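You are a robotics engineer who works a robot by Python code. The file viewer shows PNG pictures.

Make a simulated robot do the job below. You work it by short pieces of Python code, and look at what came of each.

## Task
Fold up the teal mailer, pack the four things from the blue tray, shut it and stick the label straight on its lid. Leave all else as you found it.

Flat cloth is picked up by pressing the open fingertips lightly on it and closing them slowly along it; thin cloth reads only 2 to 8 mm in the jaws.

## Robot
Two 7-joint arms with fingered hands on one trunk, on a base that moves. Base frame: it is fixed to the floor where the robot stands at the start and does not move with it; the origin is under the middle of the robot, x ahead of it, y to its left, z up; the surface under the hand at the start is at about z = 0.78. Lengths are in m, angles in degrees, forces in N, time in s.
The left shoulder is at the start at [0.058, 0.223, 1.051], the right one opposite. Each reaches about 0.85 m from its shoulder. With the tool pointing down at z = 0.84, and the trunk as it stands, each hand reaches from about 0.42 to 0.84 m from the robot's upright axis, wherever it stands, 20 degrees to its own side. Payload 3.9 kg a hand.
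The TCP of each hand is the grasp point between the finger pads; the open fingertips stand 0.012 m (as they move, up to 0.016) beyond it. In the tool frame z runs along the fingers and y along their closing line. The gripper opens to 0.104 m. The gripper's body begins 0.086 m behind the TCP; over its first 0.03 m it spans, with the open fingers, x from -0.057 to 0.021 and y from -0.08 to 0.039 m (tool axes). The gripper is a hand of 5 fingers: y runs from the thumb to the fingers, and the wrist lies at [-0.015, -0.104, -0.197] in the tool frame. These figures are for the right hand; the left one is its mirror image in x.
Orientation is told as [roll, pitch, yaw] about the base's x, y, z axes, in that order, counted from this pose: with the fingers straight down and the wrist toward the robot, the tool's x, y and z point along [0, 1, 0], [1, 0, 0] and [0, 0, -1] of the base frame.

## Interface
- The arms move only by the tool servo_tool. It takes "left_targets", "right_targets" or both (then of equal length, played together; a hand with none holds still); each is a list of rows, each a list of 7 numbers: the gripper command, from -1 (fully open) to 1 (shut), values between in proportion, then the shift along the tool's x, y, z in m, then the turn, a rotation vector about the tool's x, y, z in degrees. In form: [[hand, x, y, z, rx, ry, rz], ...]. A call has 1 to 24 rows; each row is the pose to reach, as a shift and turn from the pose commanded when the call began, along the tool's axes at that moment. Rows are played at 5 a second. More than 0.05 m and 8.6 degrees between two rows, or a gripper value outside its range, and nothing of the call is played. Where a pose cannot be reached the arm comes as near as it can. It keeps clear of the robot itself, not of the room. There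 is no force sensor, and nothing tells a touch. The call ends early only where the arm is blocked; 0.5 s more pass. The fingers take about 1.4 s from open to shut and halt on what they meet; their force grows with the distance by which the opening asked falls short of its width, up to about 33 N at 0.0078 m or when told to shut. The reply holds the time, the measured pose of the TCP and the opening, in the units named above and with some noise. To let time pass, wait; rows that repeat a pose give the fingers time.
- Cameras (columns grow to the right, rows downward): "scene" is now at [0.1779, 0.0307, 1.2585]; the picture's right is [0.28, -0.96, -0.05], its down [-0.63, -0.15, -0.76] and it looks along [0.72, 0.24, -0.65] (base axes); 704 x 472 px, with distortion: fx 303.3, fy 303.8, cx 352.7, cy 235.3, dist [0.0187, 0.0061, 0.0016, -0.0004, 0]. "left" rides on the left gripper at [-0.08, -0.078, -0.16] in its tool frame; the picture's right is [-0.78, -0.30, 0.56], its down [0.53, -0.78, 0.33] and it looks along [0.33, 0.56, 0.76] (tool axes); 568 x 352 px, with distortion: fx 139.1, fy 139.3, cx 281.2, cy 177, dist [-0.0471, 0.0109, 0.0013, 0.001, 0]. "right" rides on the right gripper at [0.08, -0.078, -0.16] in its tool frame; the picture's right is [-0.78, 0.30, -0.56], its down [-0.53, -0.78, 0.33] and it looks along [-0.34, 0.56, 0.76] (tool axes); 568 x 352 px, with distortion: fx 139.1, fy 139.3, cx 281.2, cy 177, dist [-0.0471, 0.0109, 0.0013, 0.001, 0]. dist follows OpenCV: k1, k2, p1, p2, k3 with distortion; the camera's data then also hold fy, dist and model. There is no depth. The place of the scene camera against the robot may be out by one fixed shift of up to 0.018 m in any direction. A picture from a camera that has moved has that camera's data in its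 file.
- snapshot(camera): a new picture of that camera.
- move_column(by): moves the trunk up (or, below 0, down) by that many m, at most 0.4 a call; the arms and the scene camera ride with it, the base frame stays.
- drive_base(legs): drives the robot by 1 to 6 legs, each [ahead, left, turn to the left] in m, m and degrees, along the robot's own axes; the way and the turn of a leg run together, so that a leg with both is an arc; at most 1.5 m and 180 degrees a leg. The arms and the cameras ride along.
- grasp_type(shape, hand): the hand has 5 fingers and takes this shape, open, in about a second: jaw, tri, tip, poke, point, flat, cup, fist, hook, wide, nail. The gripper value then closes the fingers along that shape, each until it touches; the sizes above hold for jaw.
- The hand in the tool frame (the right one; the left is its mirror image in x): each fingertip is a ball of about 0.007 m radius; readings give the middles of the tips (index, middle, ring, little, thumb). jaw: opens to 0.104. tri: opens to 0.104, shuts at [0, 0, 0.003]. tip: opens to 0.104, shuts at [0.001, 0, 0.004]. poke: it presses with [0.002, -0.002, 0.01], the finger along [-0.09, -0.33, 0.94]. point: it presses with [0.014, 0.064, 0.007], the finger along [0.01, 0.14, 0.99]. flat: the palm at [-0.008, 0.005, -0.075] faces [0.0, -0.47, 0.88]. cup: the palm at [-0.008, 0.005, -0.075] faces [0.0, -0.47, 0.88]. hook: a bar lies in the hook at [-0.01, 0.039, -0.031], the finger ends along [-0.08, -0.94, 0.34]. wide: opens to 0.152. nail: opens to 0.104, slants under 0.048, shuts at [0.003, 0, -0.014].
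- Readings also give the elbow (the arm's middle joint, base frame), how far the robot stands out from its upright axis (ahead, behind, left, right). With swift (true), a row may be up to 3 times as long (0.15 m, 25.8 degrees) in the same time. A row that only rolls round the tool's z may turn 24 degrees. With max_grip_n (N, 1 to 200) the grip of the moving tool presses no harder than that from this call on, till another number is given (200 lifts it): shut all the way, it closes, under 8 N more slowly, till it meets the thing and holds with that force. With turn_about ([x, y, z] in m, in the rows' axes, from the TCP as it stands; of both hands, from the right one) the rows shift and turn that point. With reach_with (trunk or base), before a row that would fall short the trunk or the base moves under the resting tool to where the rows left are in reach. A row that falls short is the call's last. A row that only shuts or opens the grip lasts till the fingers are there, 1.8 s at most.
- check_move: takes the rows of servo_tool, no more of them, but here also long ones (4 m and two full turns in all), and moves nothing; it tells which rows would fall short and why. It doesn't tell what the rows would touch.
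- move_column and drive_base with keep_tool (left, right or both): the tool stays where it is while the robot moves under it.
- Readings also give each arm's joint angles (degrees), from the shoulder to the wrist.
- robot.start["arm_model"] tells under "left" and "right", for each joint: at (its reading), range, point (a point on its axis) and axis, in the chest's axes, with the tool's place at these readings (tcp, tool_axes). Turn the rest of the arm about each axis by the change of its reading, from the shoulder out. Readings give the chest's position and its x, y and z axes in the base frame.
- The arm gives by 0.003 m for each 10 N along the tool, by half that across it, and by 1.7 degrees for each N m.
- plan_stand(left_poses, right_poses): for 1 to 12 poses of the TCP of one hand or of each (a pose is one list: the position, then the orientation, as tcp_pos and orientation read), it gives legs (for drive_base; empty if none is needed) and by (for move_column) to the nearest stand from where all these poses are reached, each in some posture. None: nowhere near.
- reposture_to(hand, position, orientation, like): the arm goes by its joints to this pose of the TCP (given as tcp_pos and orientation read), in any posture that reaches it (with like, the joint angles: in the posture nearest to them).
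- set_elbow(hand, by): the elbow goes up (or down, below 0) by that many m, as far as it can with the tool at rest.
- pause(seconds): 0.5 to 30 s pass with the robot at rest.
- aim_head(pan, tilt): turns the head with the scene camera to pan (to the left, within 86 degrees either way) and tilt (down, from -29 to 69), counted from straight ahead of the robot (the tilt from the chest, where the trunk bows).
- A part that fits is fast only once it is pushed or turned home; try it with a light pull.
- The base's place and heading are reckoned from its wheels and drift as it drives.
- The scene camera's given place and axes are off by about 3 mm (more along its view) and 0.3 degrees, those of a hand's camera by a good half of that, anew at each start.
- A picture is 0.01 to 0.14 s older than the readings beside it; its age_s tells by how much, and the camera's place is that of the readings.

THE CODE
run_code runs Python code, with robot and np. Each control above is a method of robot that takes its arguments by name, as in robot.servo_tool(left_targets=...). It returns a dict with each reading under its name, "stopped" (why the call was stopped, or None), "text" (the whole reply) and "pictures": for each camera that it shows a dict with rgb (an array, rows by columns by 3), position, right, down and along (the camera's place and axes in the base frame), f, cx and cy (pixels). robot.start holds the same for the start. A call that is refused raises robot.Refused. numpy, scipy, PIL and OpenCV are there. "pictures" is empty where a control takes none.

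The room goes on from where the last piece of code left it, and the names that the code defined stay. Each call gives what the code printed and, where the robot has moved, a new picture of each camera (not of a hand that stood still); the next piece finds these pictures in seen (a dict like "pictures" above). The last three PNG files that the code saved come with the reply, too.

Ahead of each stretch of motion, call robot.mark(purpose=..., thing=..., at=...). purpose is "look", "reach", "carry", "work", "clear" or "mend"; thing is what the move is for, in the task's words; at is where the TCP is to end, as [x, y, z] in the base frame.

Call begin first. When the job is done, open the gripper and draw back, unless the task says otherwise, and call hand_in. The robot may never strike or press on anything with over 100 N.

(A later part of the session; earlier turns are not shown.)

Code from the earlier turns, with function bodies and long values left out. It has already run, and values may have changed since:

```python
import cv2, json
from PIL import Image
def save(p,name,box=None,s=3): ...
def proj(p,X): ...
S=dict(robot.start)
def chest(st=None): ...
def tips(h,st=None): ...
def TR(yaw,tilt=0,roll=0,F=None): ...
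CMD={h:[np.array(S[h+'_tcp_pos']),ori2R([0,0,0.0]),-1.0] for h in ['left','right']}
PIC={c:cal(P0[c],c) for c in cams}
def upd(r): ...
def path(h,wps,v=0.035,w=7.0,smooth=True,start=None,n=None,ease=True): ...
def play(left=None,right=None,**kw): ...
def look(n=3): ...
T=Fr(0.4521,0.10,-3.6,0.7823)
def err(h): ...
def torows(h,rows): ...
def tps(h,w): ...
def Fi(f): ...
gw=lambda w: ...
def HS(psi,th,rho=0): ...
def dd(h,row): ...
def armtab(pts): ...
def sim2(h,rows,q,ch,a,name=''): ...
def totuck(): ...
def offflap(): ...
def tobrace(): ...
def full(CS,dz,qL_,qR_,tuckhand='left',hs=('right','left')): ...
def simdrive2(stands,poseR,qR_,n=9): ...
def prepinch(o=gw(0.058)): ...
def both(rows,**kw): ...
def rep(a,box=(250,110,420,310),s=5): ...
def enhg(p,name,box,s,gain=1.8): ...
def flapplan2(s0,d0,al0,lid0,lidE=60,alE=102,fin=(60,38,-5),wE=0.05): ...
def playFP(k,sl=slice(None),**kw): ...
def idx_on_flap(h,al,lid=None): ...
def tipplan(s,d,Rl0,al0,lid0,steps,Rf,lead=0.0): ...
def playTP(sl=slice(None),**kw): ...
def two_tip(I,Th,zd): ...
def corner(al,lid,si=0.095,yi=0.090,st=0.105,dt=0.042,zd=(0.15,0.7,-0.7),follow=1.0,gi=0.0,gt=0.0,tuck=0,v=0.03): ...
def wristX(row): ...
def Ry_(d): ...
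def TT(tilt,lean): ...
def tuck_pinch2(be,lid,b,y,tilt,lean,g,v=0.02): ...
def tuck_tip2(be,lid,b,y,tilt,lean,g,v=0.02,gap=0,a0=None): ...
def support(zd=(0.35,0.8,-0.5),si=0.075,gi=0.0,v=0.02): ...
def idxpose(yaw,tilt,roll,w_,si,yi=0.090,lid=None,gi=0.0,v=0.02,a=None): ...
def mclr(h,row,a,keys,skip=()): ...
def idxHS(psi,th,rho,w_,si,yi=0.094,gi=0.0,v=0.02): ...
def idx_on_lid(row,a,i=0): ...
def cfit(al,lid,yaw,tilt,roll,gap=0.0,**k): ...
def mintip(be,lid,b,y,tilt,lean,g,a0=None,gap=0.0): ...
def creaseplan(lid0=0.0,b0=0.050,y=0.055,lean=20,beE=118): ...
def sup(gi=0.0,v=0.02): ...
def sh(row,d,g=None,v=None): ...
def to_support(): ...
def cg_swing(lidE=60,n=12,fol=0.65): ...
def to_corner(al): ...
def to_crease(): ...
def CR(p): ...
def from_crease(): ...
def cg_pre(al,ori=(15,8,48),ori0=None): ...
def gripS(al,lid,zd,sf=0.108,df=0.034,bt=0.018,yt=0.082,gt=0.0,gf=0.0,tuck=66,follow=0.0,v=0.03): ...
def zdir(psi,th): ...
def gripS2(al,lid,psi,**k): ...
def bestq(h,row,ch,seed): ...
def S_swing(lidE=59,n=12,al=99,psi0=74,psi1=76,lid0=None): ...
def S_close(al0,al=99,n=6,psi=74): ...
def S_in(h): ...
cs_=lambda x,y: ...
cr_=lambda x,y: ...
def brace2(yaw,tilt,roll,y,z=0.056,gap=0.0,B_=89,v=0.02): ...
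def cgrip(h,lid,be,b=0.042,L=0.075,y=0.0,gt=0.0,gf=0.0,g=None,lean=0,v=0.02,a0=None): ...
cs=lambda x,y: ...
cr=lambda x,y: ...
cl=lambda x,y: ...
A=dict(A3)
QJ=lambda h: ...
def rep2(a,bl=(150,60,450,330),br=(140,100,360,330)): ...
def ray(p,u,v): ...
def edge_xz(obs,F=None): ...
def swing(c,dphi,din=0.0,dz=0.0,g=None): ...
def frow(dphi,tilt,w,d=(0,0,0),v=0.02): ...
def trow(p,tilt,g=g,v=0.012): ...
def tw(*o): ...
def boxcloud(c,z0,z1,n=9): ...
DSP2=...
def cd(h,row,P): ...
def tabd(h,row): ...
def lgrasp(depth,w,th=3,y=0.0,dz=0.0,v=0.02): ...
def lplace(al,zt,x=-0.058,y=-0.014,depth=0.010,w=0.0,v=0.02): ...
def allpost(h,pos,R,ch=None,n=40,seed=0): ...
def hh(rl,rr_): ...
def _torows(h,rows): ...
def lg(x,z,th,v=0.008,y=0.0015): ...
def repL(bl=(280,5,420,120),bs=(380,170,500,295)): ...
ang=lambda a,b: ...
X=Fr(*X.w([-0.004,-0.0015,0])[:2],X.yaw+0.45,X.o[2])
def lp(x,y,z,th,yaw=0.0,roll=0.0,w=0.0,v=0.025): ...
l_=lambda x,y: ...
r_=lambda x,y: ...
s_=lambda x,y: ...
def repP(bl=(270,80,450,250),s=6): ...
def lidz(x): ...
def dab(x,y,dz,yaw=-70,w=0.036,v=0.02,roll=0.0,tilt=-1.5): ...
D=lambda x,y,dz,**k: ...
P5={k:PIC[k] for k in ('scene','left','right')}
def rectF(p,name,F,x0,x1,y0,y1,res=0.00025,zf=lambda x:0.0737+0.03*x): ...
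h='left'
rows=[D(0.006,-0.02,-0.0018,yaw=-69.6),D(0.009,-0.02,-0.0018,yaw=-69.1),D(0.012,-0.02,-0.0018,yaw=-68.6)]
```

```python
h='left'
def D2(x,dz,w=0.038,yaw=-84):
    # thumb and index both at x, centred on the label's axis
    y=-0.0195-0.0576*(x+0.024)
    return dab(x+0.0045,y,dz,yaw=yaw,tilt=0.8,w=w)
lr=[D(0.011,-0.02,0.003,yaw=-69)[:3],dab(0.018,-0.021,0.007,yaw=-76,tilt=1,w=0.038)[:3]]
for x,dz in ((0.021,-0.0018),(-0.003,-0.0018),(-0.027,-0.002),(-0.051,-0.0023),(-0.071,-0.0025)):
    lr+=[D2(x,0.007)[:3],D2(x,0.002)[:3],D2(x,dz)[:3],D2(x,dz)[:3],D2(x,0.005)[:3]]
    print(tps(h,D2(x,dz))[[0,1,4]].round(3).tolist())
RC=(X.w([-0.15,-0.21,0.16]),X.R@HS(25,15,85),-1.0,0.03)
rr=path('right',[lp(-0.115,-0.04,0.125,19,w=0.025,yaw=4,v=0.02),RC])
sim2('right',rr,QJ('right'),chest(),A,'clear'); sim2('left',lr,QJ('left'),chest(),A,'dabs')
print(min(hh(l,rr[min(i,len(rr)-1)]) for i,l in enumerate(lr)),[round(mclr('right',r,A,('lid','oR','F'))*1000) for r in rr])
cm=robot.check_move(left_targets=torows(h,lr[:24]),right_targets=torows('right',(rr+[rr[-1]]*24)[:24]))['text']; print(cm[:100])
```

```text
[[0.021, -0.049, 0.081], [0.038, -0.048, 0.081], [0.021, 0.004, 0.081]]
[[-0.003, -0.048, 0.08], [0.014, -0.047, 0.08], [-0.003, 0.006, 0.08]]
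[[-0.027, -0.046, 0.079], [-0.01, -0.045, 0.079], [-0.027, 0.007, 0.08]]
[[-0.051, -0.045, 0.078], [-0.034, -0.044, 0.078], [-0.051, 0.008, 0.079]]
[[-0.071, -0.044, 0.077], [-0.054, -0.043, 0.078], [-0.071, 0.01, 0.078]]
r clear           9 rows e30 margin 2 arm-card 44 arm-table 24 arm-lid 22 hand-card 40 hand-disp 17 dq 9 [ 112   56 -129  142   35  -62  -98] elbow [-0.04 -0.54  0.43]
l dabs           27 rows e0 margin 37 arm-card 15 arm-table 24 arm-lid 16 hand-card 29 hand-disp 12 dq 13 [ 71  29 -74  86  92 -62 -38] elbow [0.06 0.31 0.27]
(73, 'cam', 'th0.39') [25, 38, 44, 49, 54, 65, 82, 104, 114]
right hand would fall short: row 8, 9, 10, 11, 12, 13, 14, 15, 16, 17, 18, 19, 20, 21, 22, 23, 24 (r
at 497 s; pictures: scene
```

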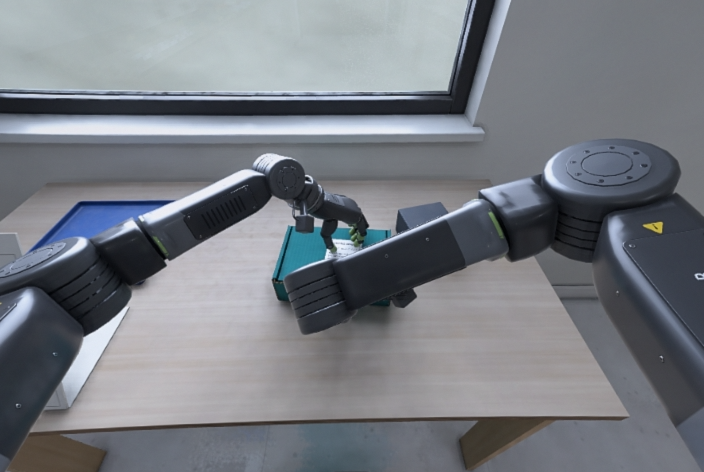

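```python
RC=(X.w([-0.085,-0.235,0.165]),X.R@HS(30,15,85),-1.0,0.03)
rr=path('right',[lp(-0.108,-0.05,0.13,18,w=0.025,yaw=6,v=0.02),RC])
sim2('right',rr,QJ('right'),chest(),A,'clear')
print(min(hh(l,rr[min(i,len(rr)-1)]) for i,l in enumerate(lr)),[round(mclr('right',r,A,('lid','oR','F'))*1000) for r in rr],cd('right',rr[-1],DSP2))
cm=robot.check_move(left_targets=torows(h,lr[:24]),right_targets=torows('right',(rr+[rr[-1]]*24)[:24]))['text']; print(cm[:100])
if cm.startswith('every row'):
    robot.mark(purpose='work',thing='label',at=lr[-2][0].tolist())
    play(left=lr[:11],right=rr[:11]) if len(rr)<=11 else print('long')
    print((X.R.T@err(h)*1000).round(1),S['left_width'],X.l(tips(h))[[0,1,4]].round(4).tolist())
    play(left=lr[11:-1])
    look(5)
    print((X.R.T@err(h)*1000).round(1),S['left_width'],X.l(tips(h))[[0,1,4]].round(4).tolist())
    rectF(PIC['left'],'b.png',X,-0.11,0.10,-0.145,0.135); rectF(PIC['right'],'a.png',X,-0.11,0.10,-0.145,0.135)
```

```text
r clear          10 rows e0 margin 10 arm-card 45 arm-table 24 arm-lid 22 hand-card 40 hand-disp 11 dq 11 [ 116   61 -130  133   47  -47 -120] elbow [-0.07 -0.56  0.43]
(73, 'cam', 'th0.33') [24, 34, 39, 37, 35, 38, 49, 68, 92, 104] (143, 'idx1.00')
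every row is in reach
left fingertips at the last pose, as now bent (base frame): [[0.684, 0.023, 0.
[ 1.5 -0.3  3.6] 0.0355 [[-0.0014, -0.048, 0.0825], [0.0152, -0.0464, 0.0833], [-0.0023, 0.0052, 0.0833]]
[ 1.1 -0.   3.5] 0.0372 [[-0.0698, -0.0438, 0.0797], [-0.0532, -0.0422, 0.0805], [-0.0695, 0.0101, 0.0806]]
at 504 s; pictures: scene, right, left, b.png, a.png
```

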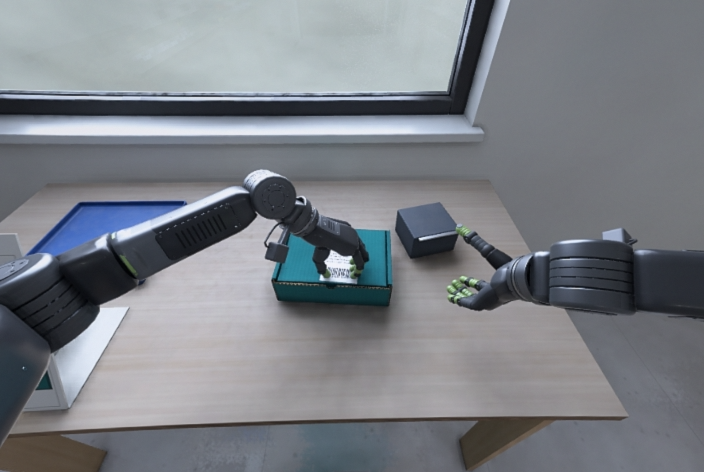

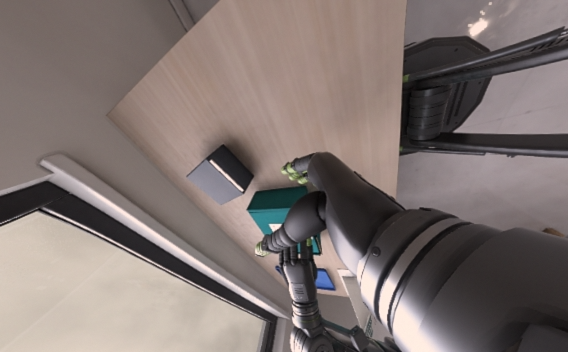

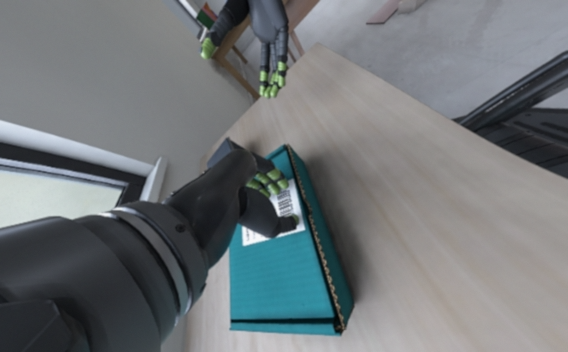

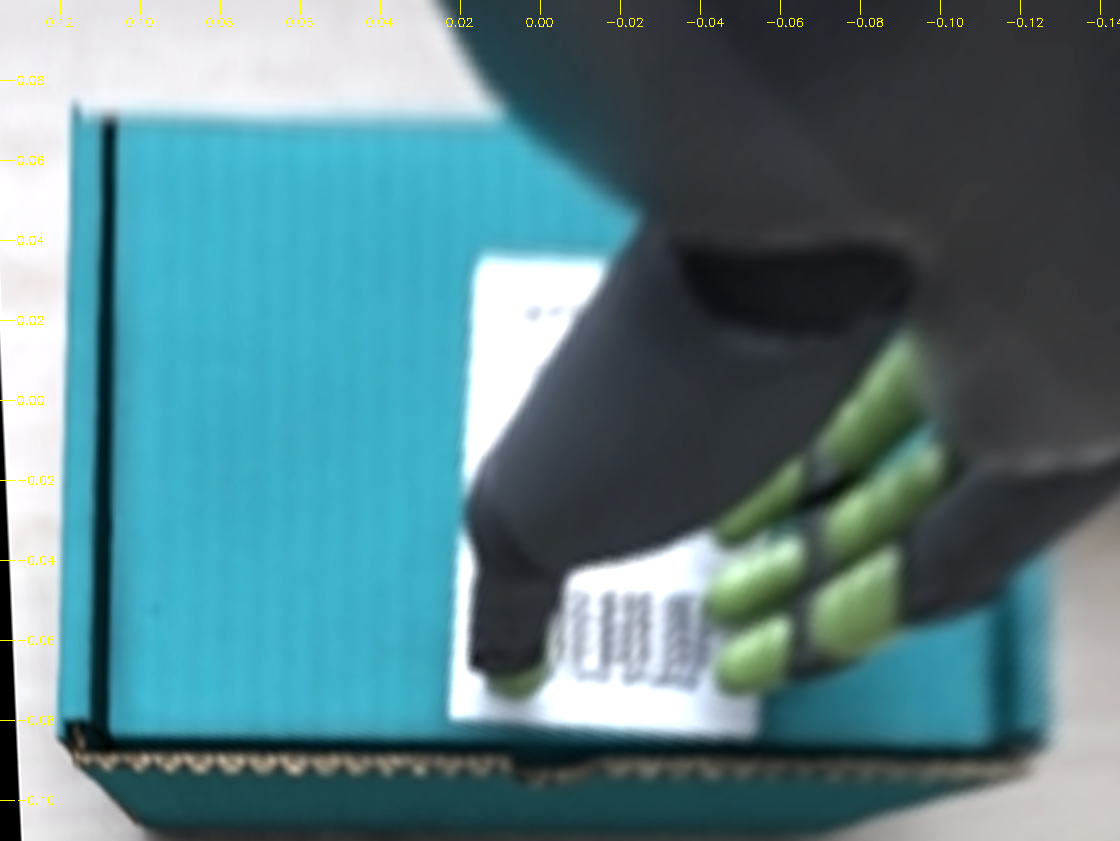

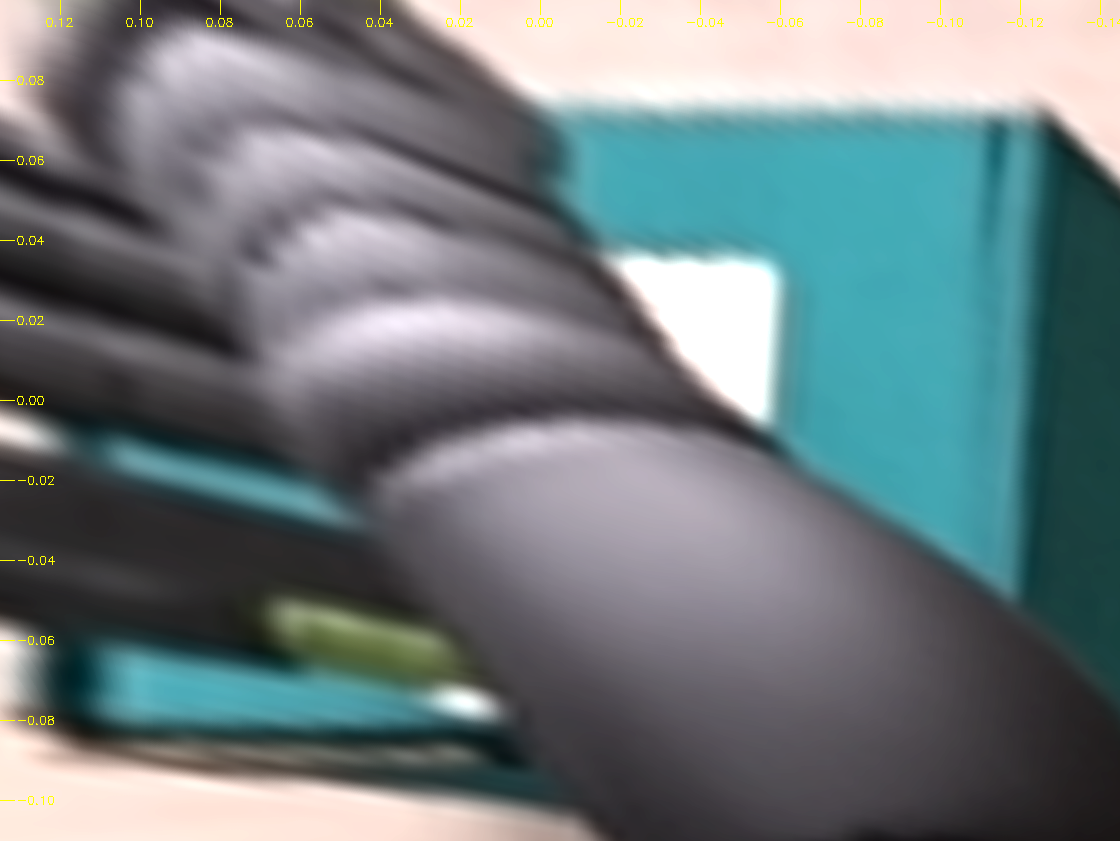

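```python
h='left'
lr=[D2(-0.071,0.005)[:3],D2(-0.069,0.007,w=0.022)[:3]]
for x,dz in ((-0.066,-0.0025),(-0.027,-0.002),(0.012,-0.0018)):
    lr+=[D2(x,0.007,w=0.005)[:3],D2(x,0.002,w=0.005)[:3],D2(x,dz,w=0.005)[:3],D2(x,dz,w=0.005)[:3],D2(x,0.005,w=0.005)[:3]]
robot.mark(purpose='work',thing='label',at=lr[-2][0].tolist())
play(left=lr[:-1])
print((X.R.T@err(h)*1000).round(1),S['left_width'],X.l(tips(h))[[0,1,4]].round(4).tolist())
LCp=(X.w([-0.03,0.16,0.19]),X.R@TR(-50,8,0),-1.0,0.035)
out=path(h,[D2(0.012,0.012,w=0.005)[:3]+(0.008,),(X.w([0.005,0.02,0.135]),X.R@TR(-76,2,0),gw(0.035),0.03),LCp])
sim2(h,out,QJ(h),chest(),A,'clear')
cm=robot.check_move(left_targets=torows(h,out))['text']; print(cm[:60])
look(3); save(PIC['left'],'b.png',(180,100,400,340),4)
```

```text
[-2.6  2.   2.4] 0.0062 [[0.0085, -0.0302, 0.0819], [0.0248, -0.0289, 0.0829], [0.0097, -0.0093, 0.0834]]
l clear          10 rows e0 margin 39 arm-card 12 arm-table 24 arm-lid 17 hand-card 15 hand-disp 13 dq 6 [ 75  54 -65  95  93 -58 -18] elbow [-0.02  0.42  0.32]
every row is in reach
left fingertips at the last pose, as n
at 508 s; pictures: scene, left, b.png
```

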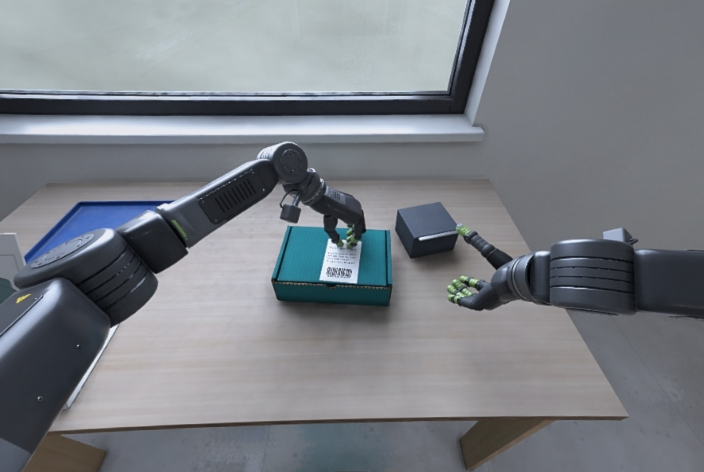

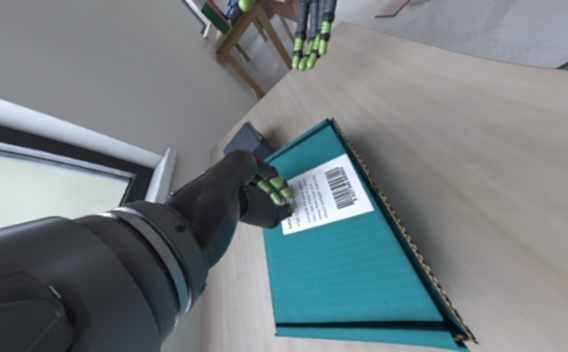

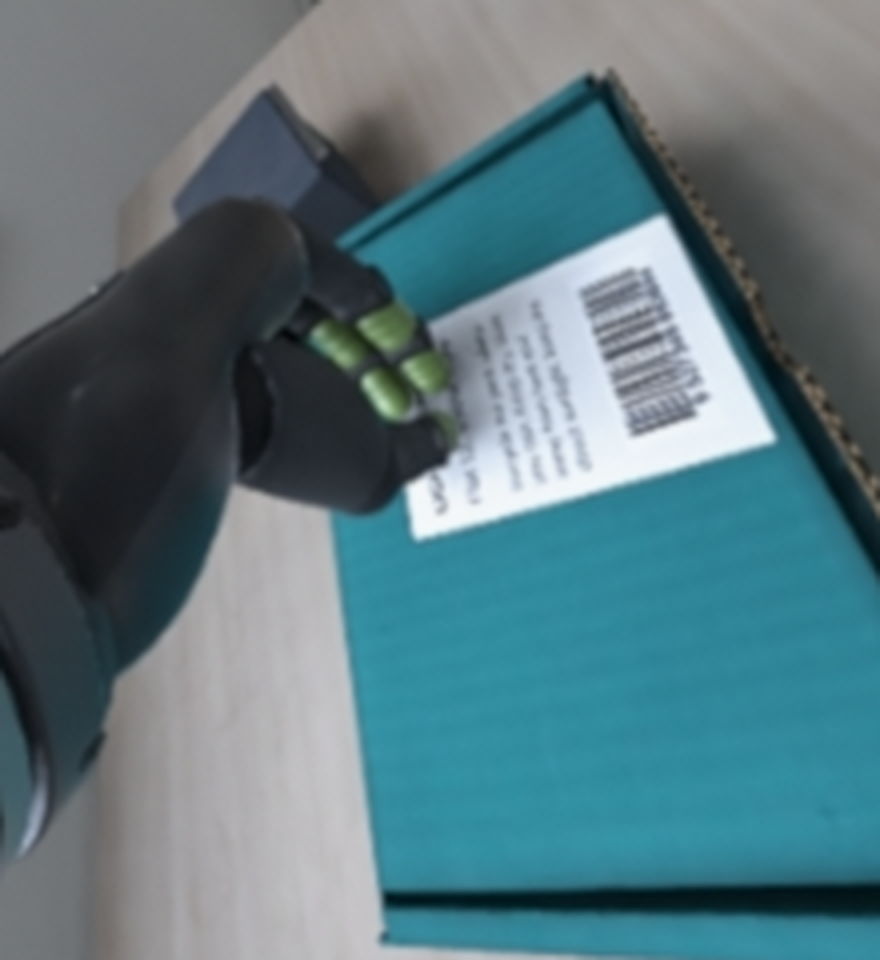

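```python
LCp=(X.w([-0.02,0.15,0.20]),X.R@TR(-55,4,0),-1.0,0.035)
out=path(h,[D2(0.012,0.012,w=0.005)[:3]+(0.008,),(X.w([0.005,0.02,0.135]),X.R@TR(-76,2,0),gw(0.035),0.03),LCp])
sim2(h,out,QJ(h),chest(),A,'clear')
robot.mark(purpose='clear',thing='mailer',at=LCp[0].tolist())
play(left=out,max_grip_n=200)
look(8)
P6={k:PIC[k] for k in ('scene','left','right')}
px=rectF(PIC['left'],'b.png',X,-0.11,0.10,-0.145,0.135); rectF(PIC['scene'],'a.png',X,-0.11,0.10,-0.145,0.135)
save(PIC['scene'],'s.png',(250,190,480,330),5)
print(S['left_width'],S['right_width'])
```

```text
l clear           9 rows e0 margin 39 arm-card 13 arm-table 24 arm-lid 17 hand-card 18 hand-disp 13 dq 6 [ 79  48 -66  88  95 -65 -23] elbow [0.01 0.4  0.32]
0.0823 0.0966
at 512 s; pictures: scene, left, b.png, a.png, s.png
```

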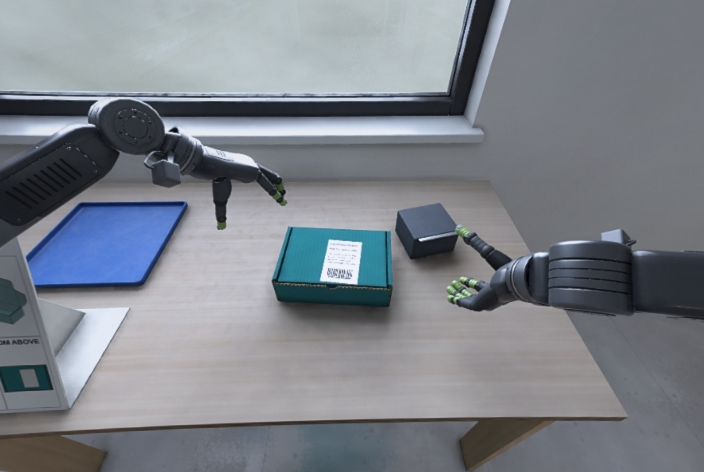

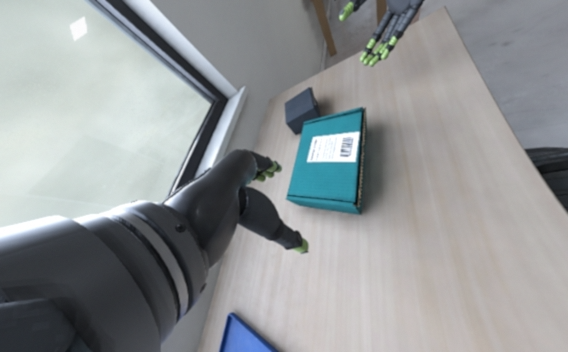

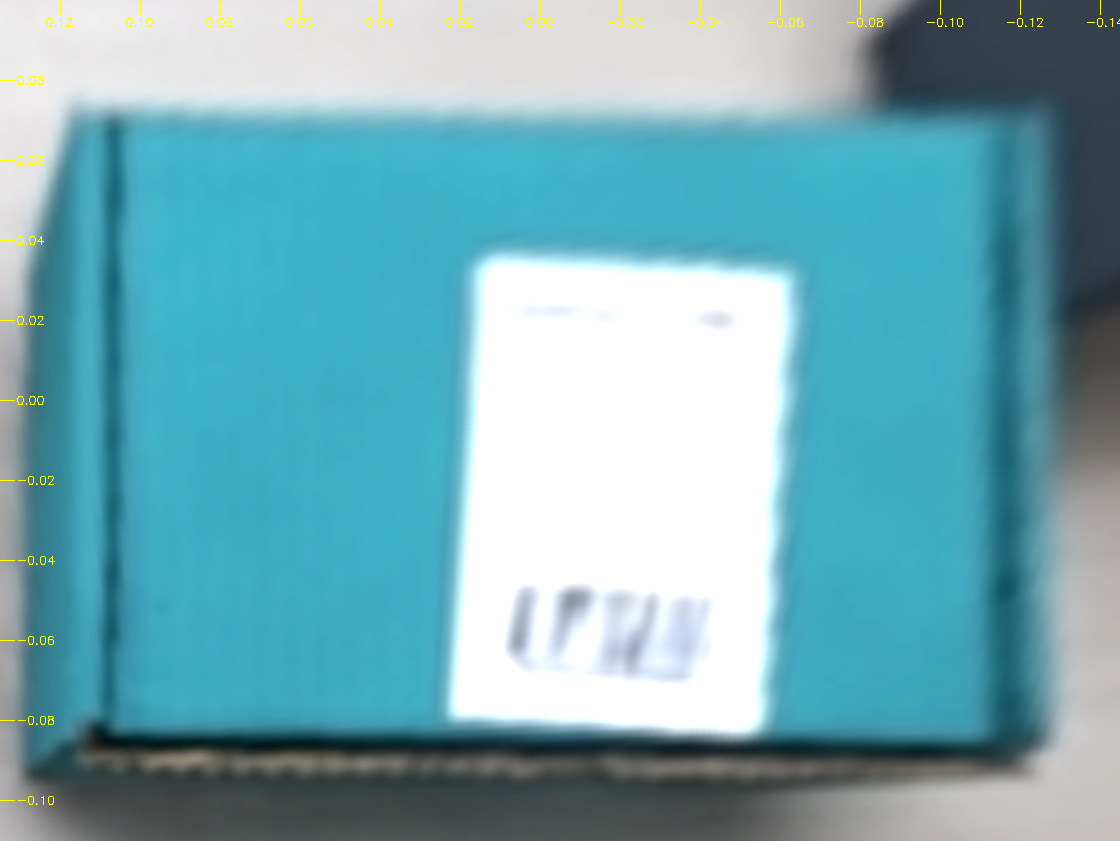

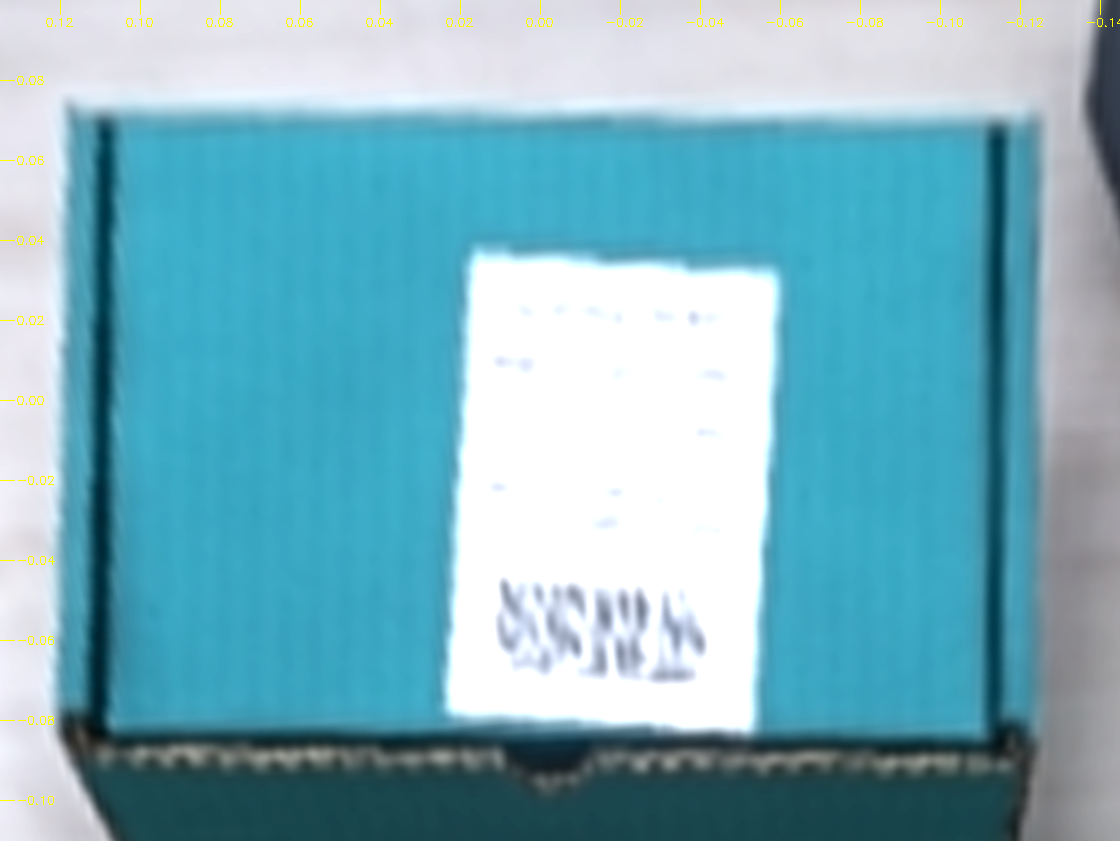

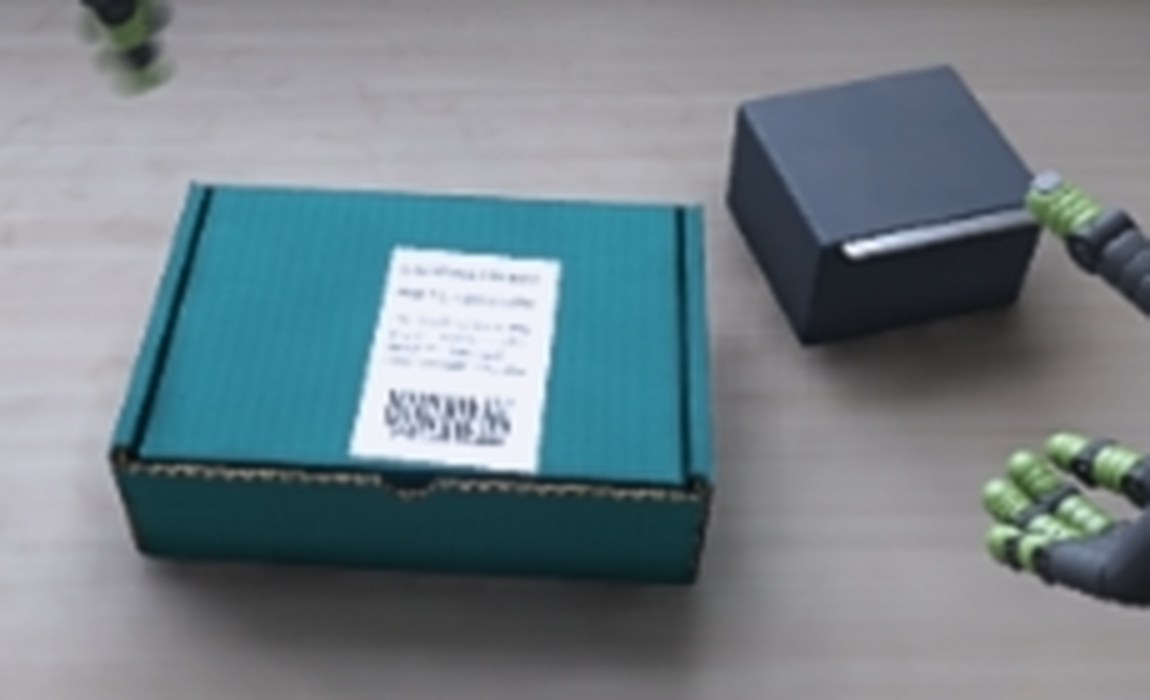

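```python
upd(robot.pause(seconds=3)); look(8)
p=PIC['scene']; p0=robot.start['pictures']['scene']
rectF(p0,'a.png',T,-0.05,0.72,-0.6,0.9,res=0.0013,zf=lambda x:0*x); rectF(p,'b.png',T,-0.05,0.72,-0.6,0.9,res=0.0013,zf=lambda x:0*x)
# label angle against the lid, from the close left-camera picture
L4=np.array([[0.0348,0.0150],[0.0295,-0.0628],[-0.0838,-0.0560],[-0.0800,0.0212]])
print('label side',np.degrees(np.arctan2(*(L4[0]-L4[3])[::-1])),np.degrees(np.arctan2(*(L4[1]-L4[2])[::-1])),'lid side',np.degrees(np.arctan2(-7*0.00025,0.15)))
enhg(PIC['left'],'s.png',(275,95,385,225),8)
print(S['left_width'],S['right_width'],np.abs(p['rgb'][215:310,265:400].astype(float)-P6['scene']['rgb'][215:310,265:400]).mean())
```

```text
label side -3.0913681162189435 -3.434638132871372 lid side -0.6684204356038945
0.0987 0.0966 0.6934632878492527
at 518 s; pictures: scene, a.png, b.png, s.png
```

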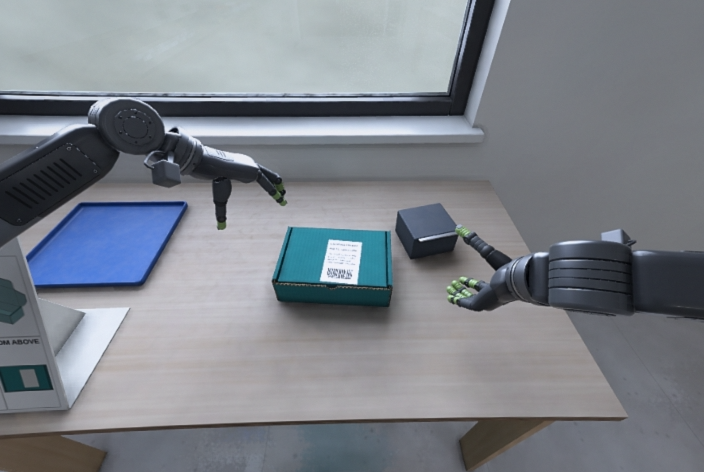

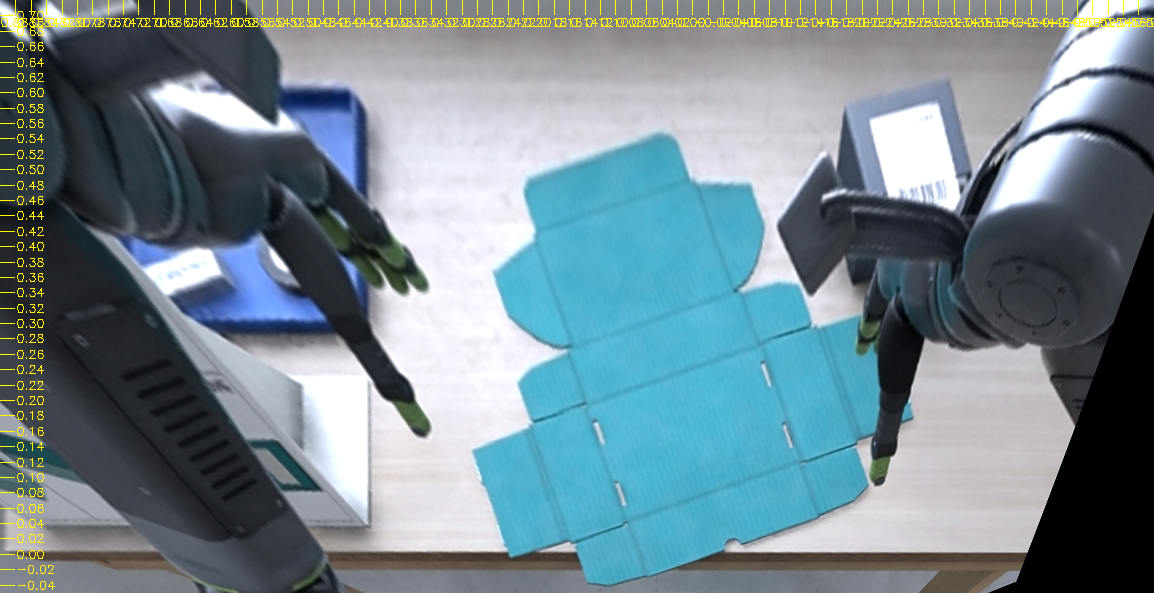

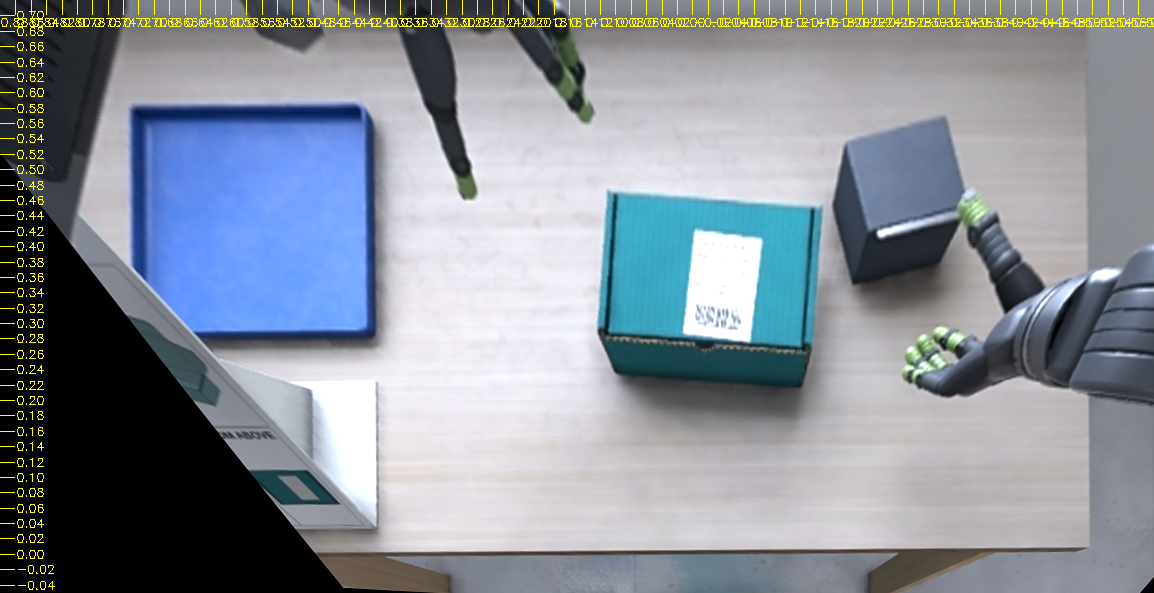

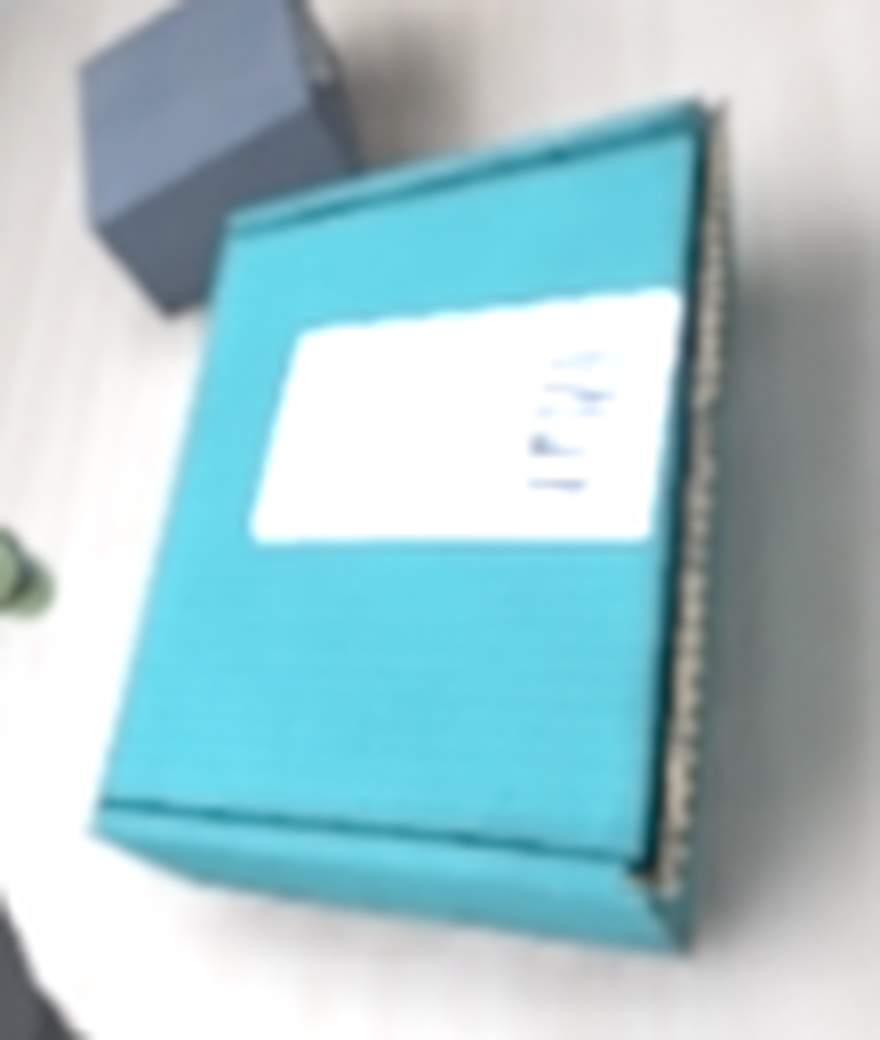

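Request:
hand_in()

```text
Handed in.
```

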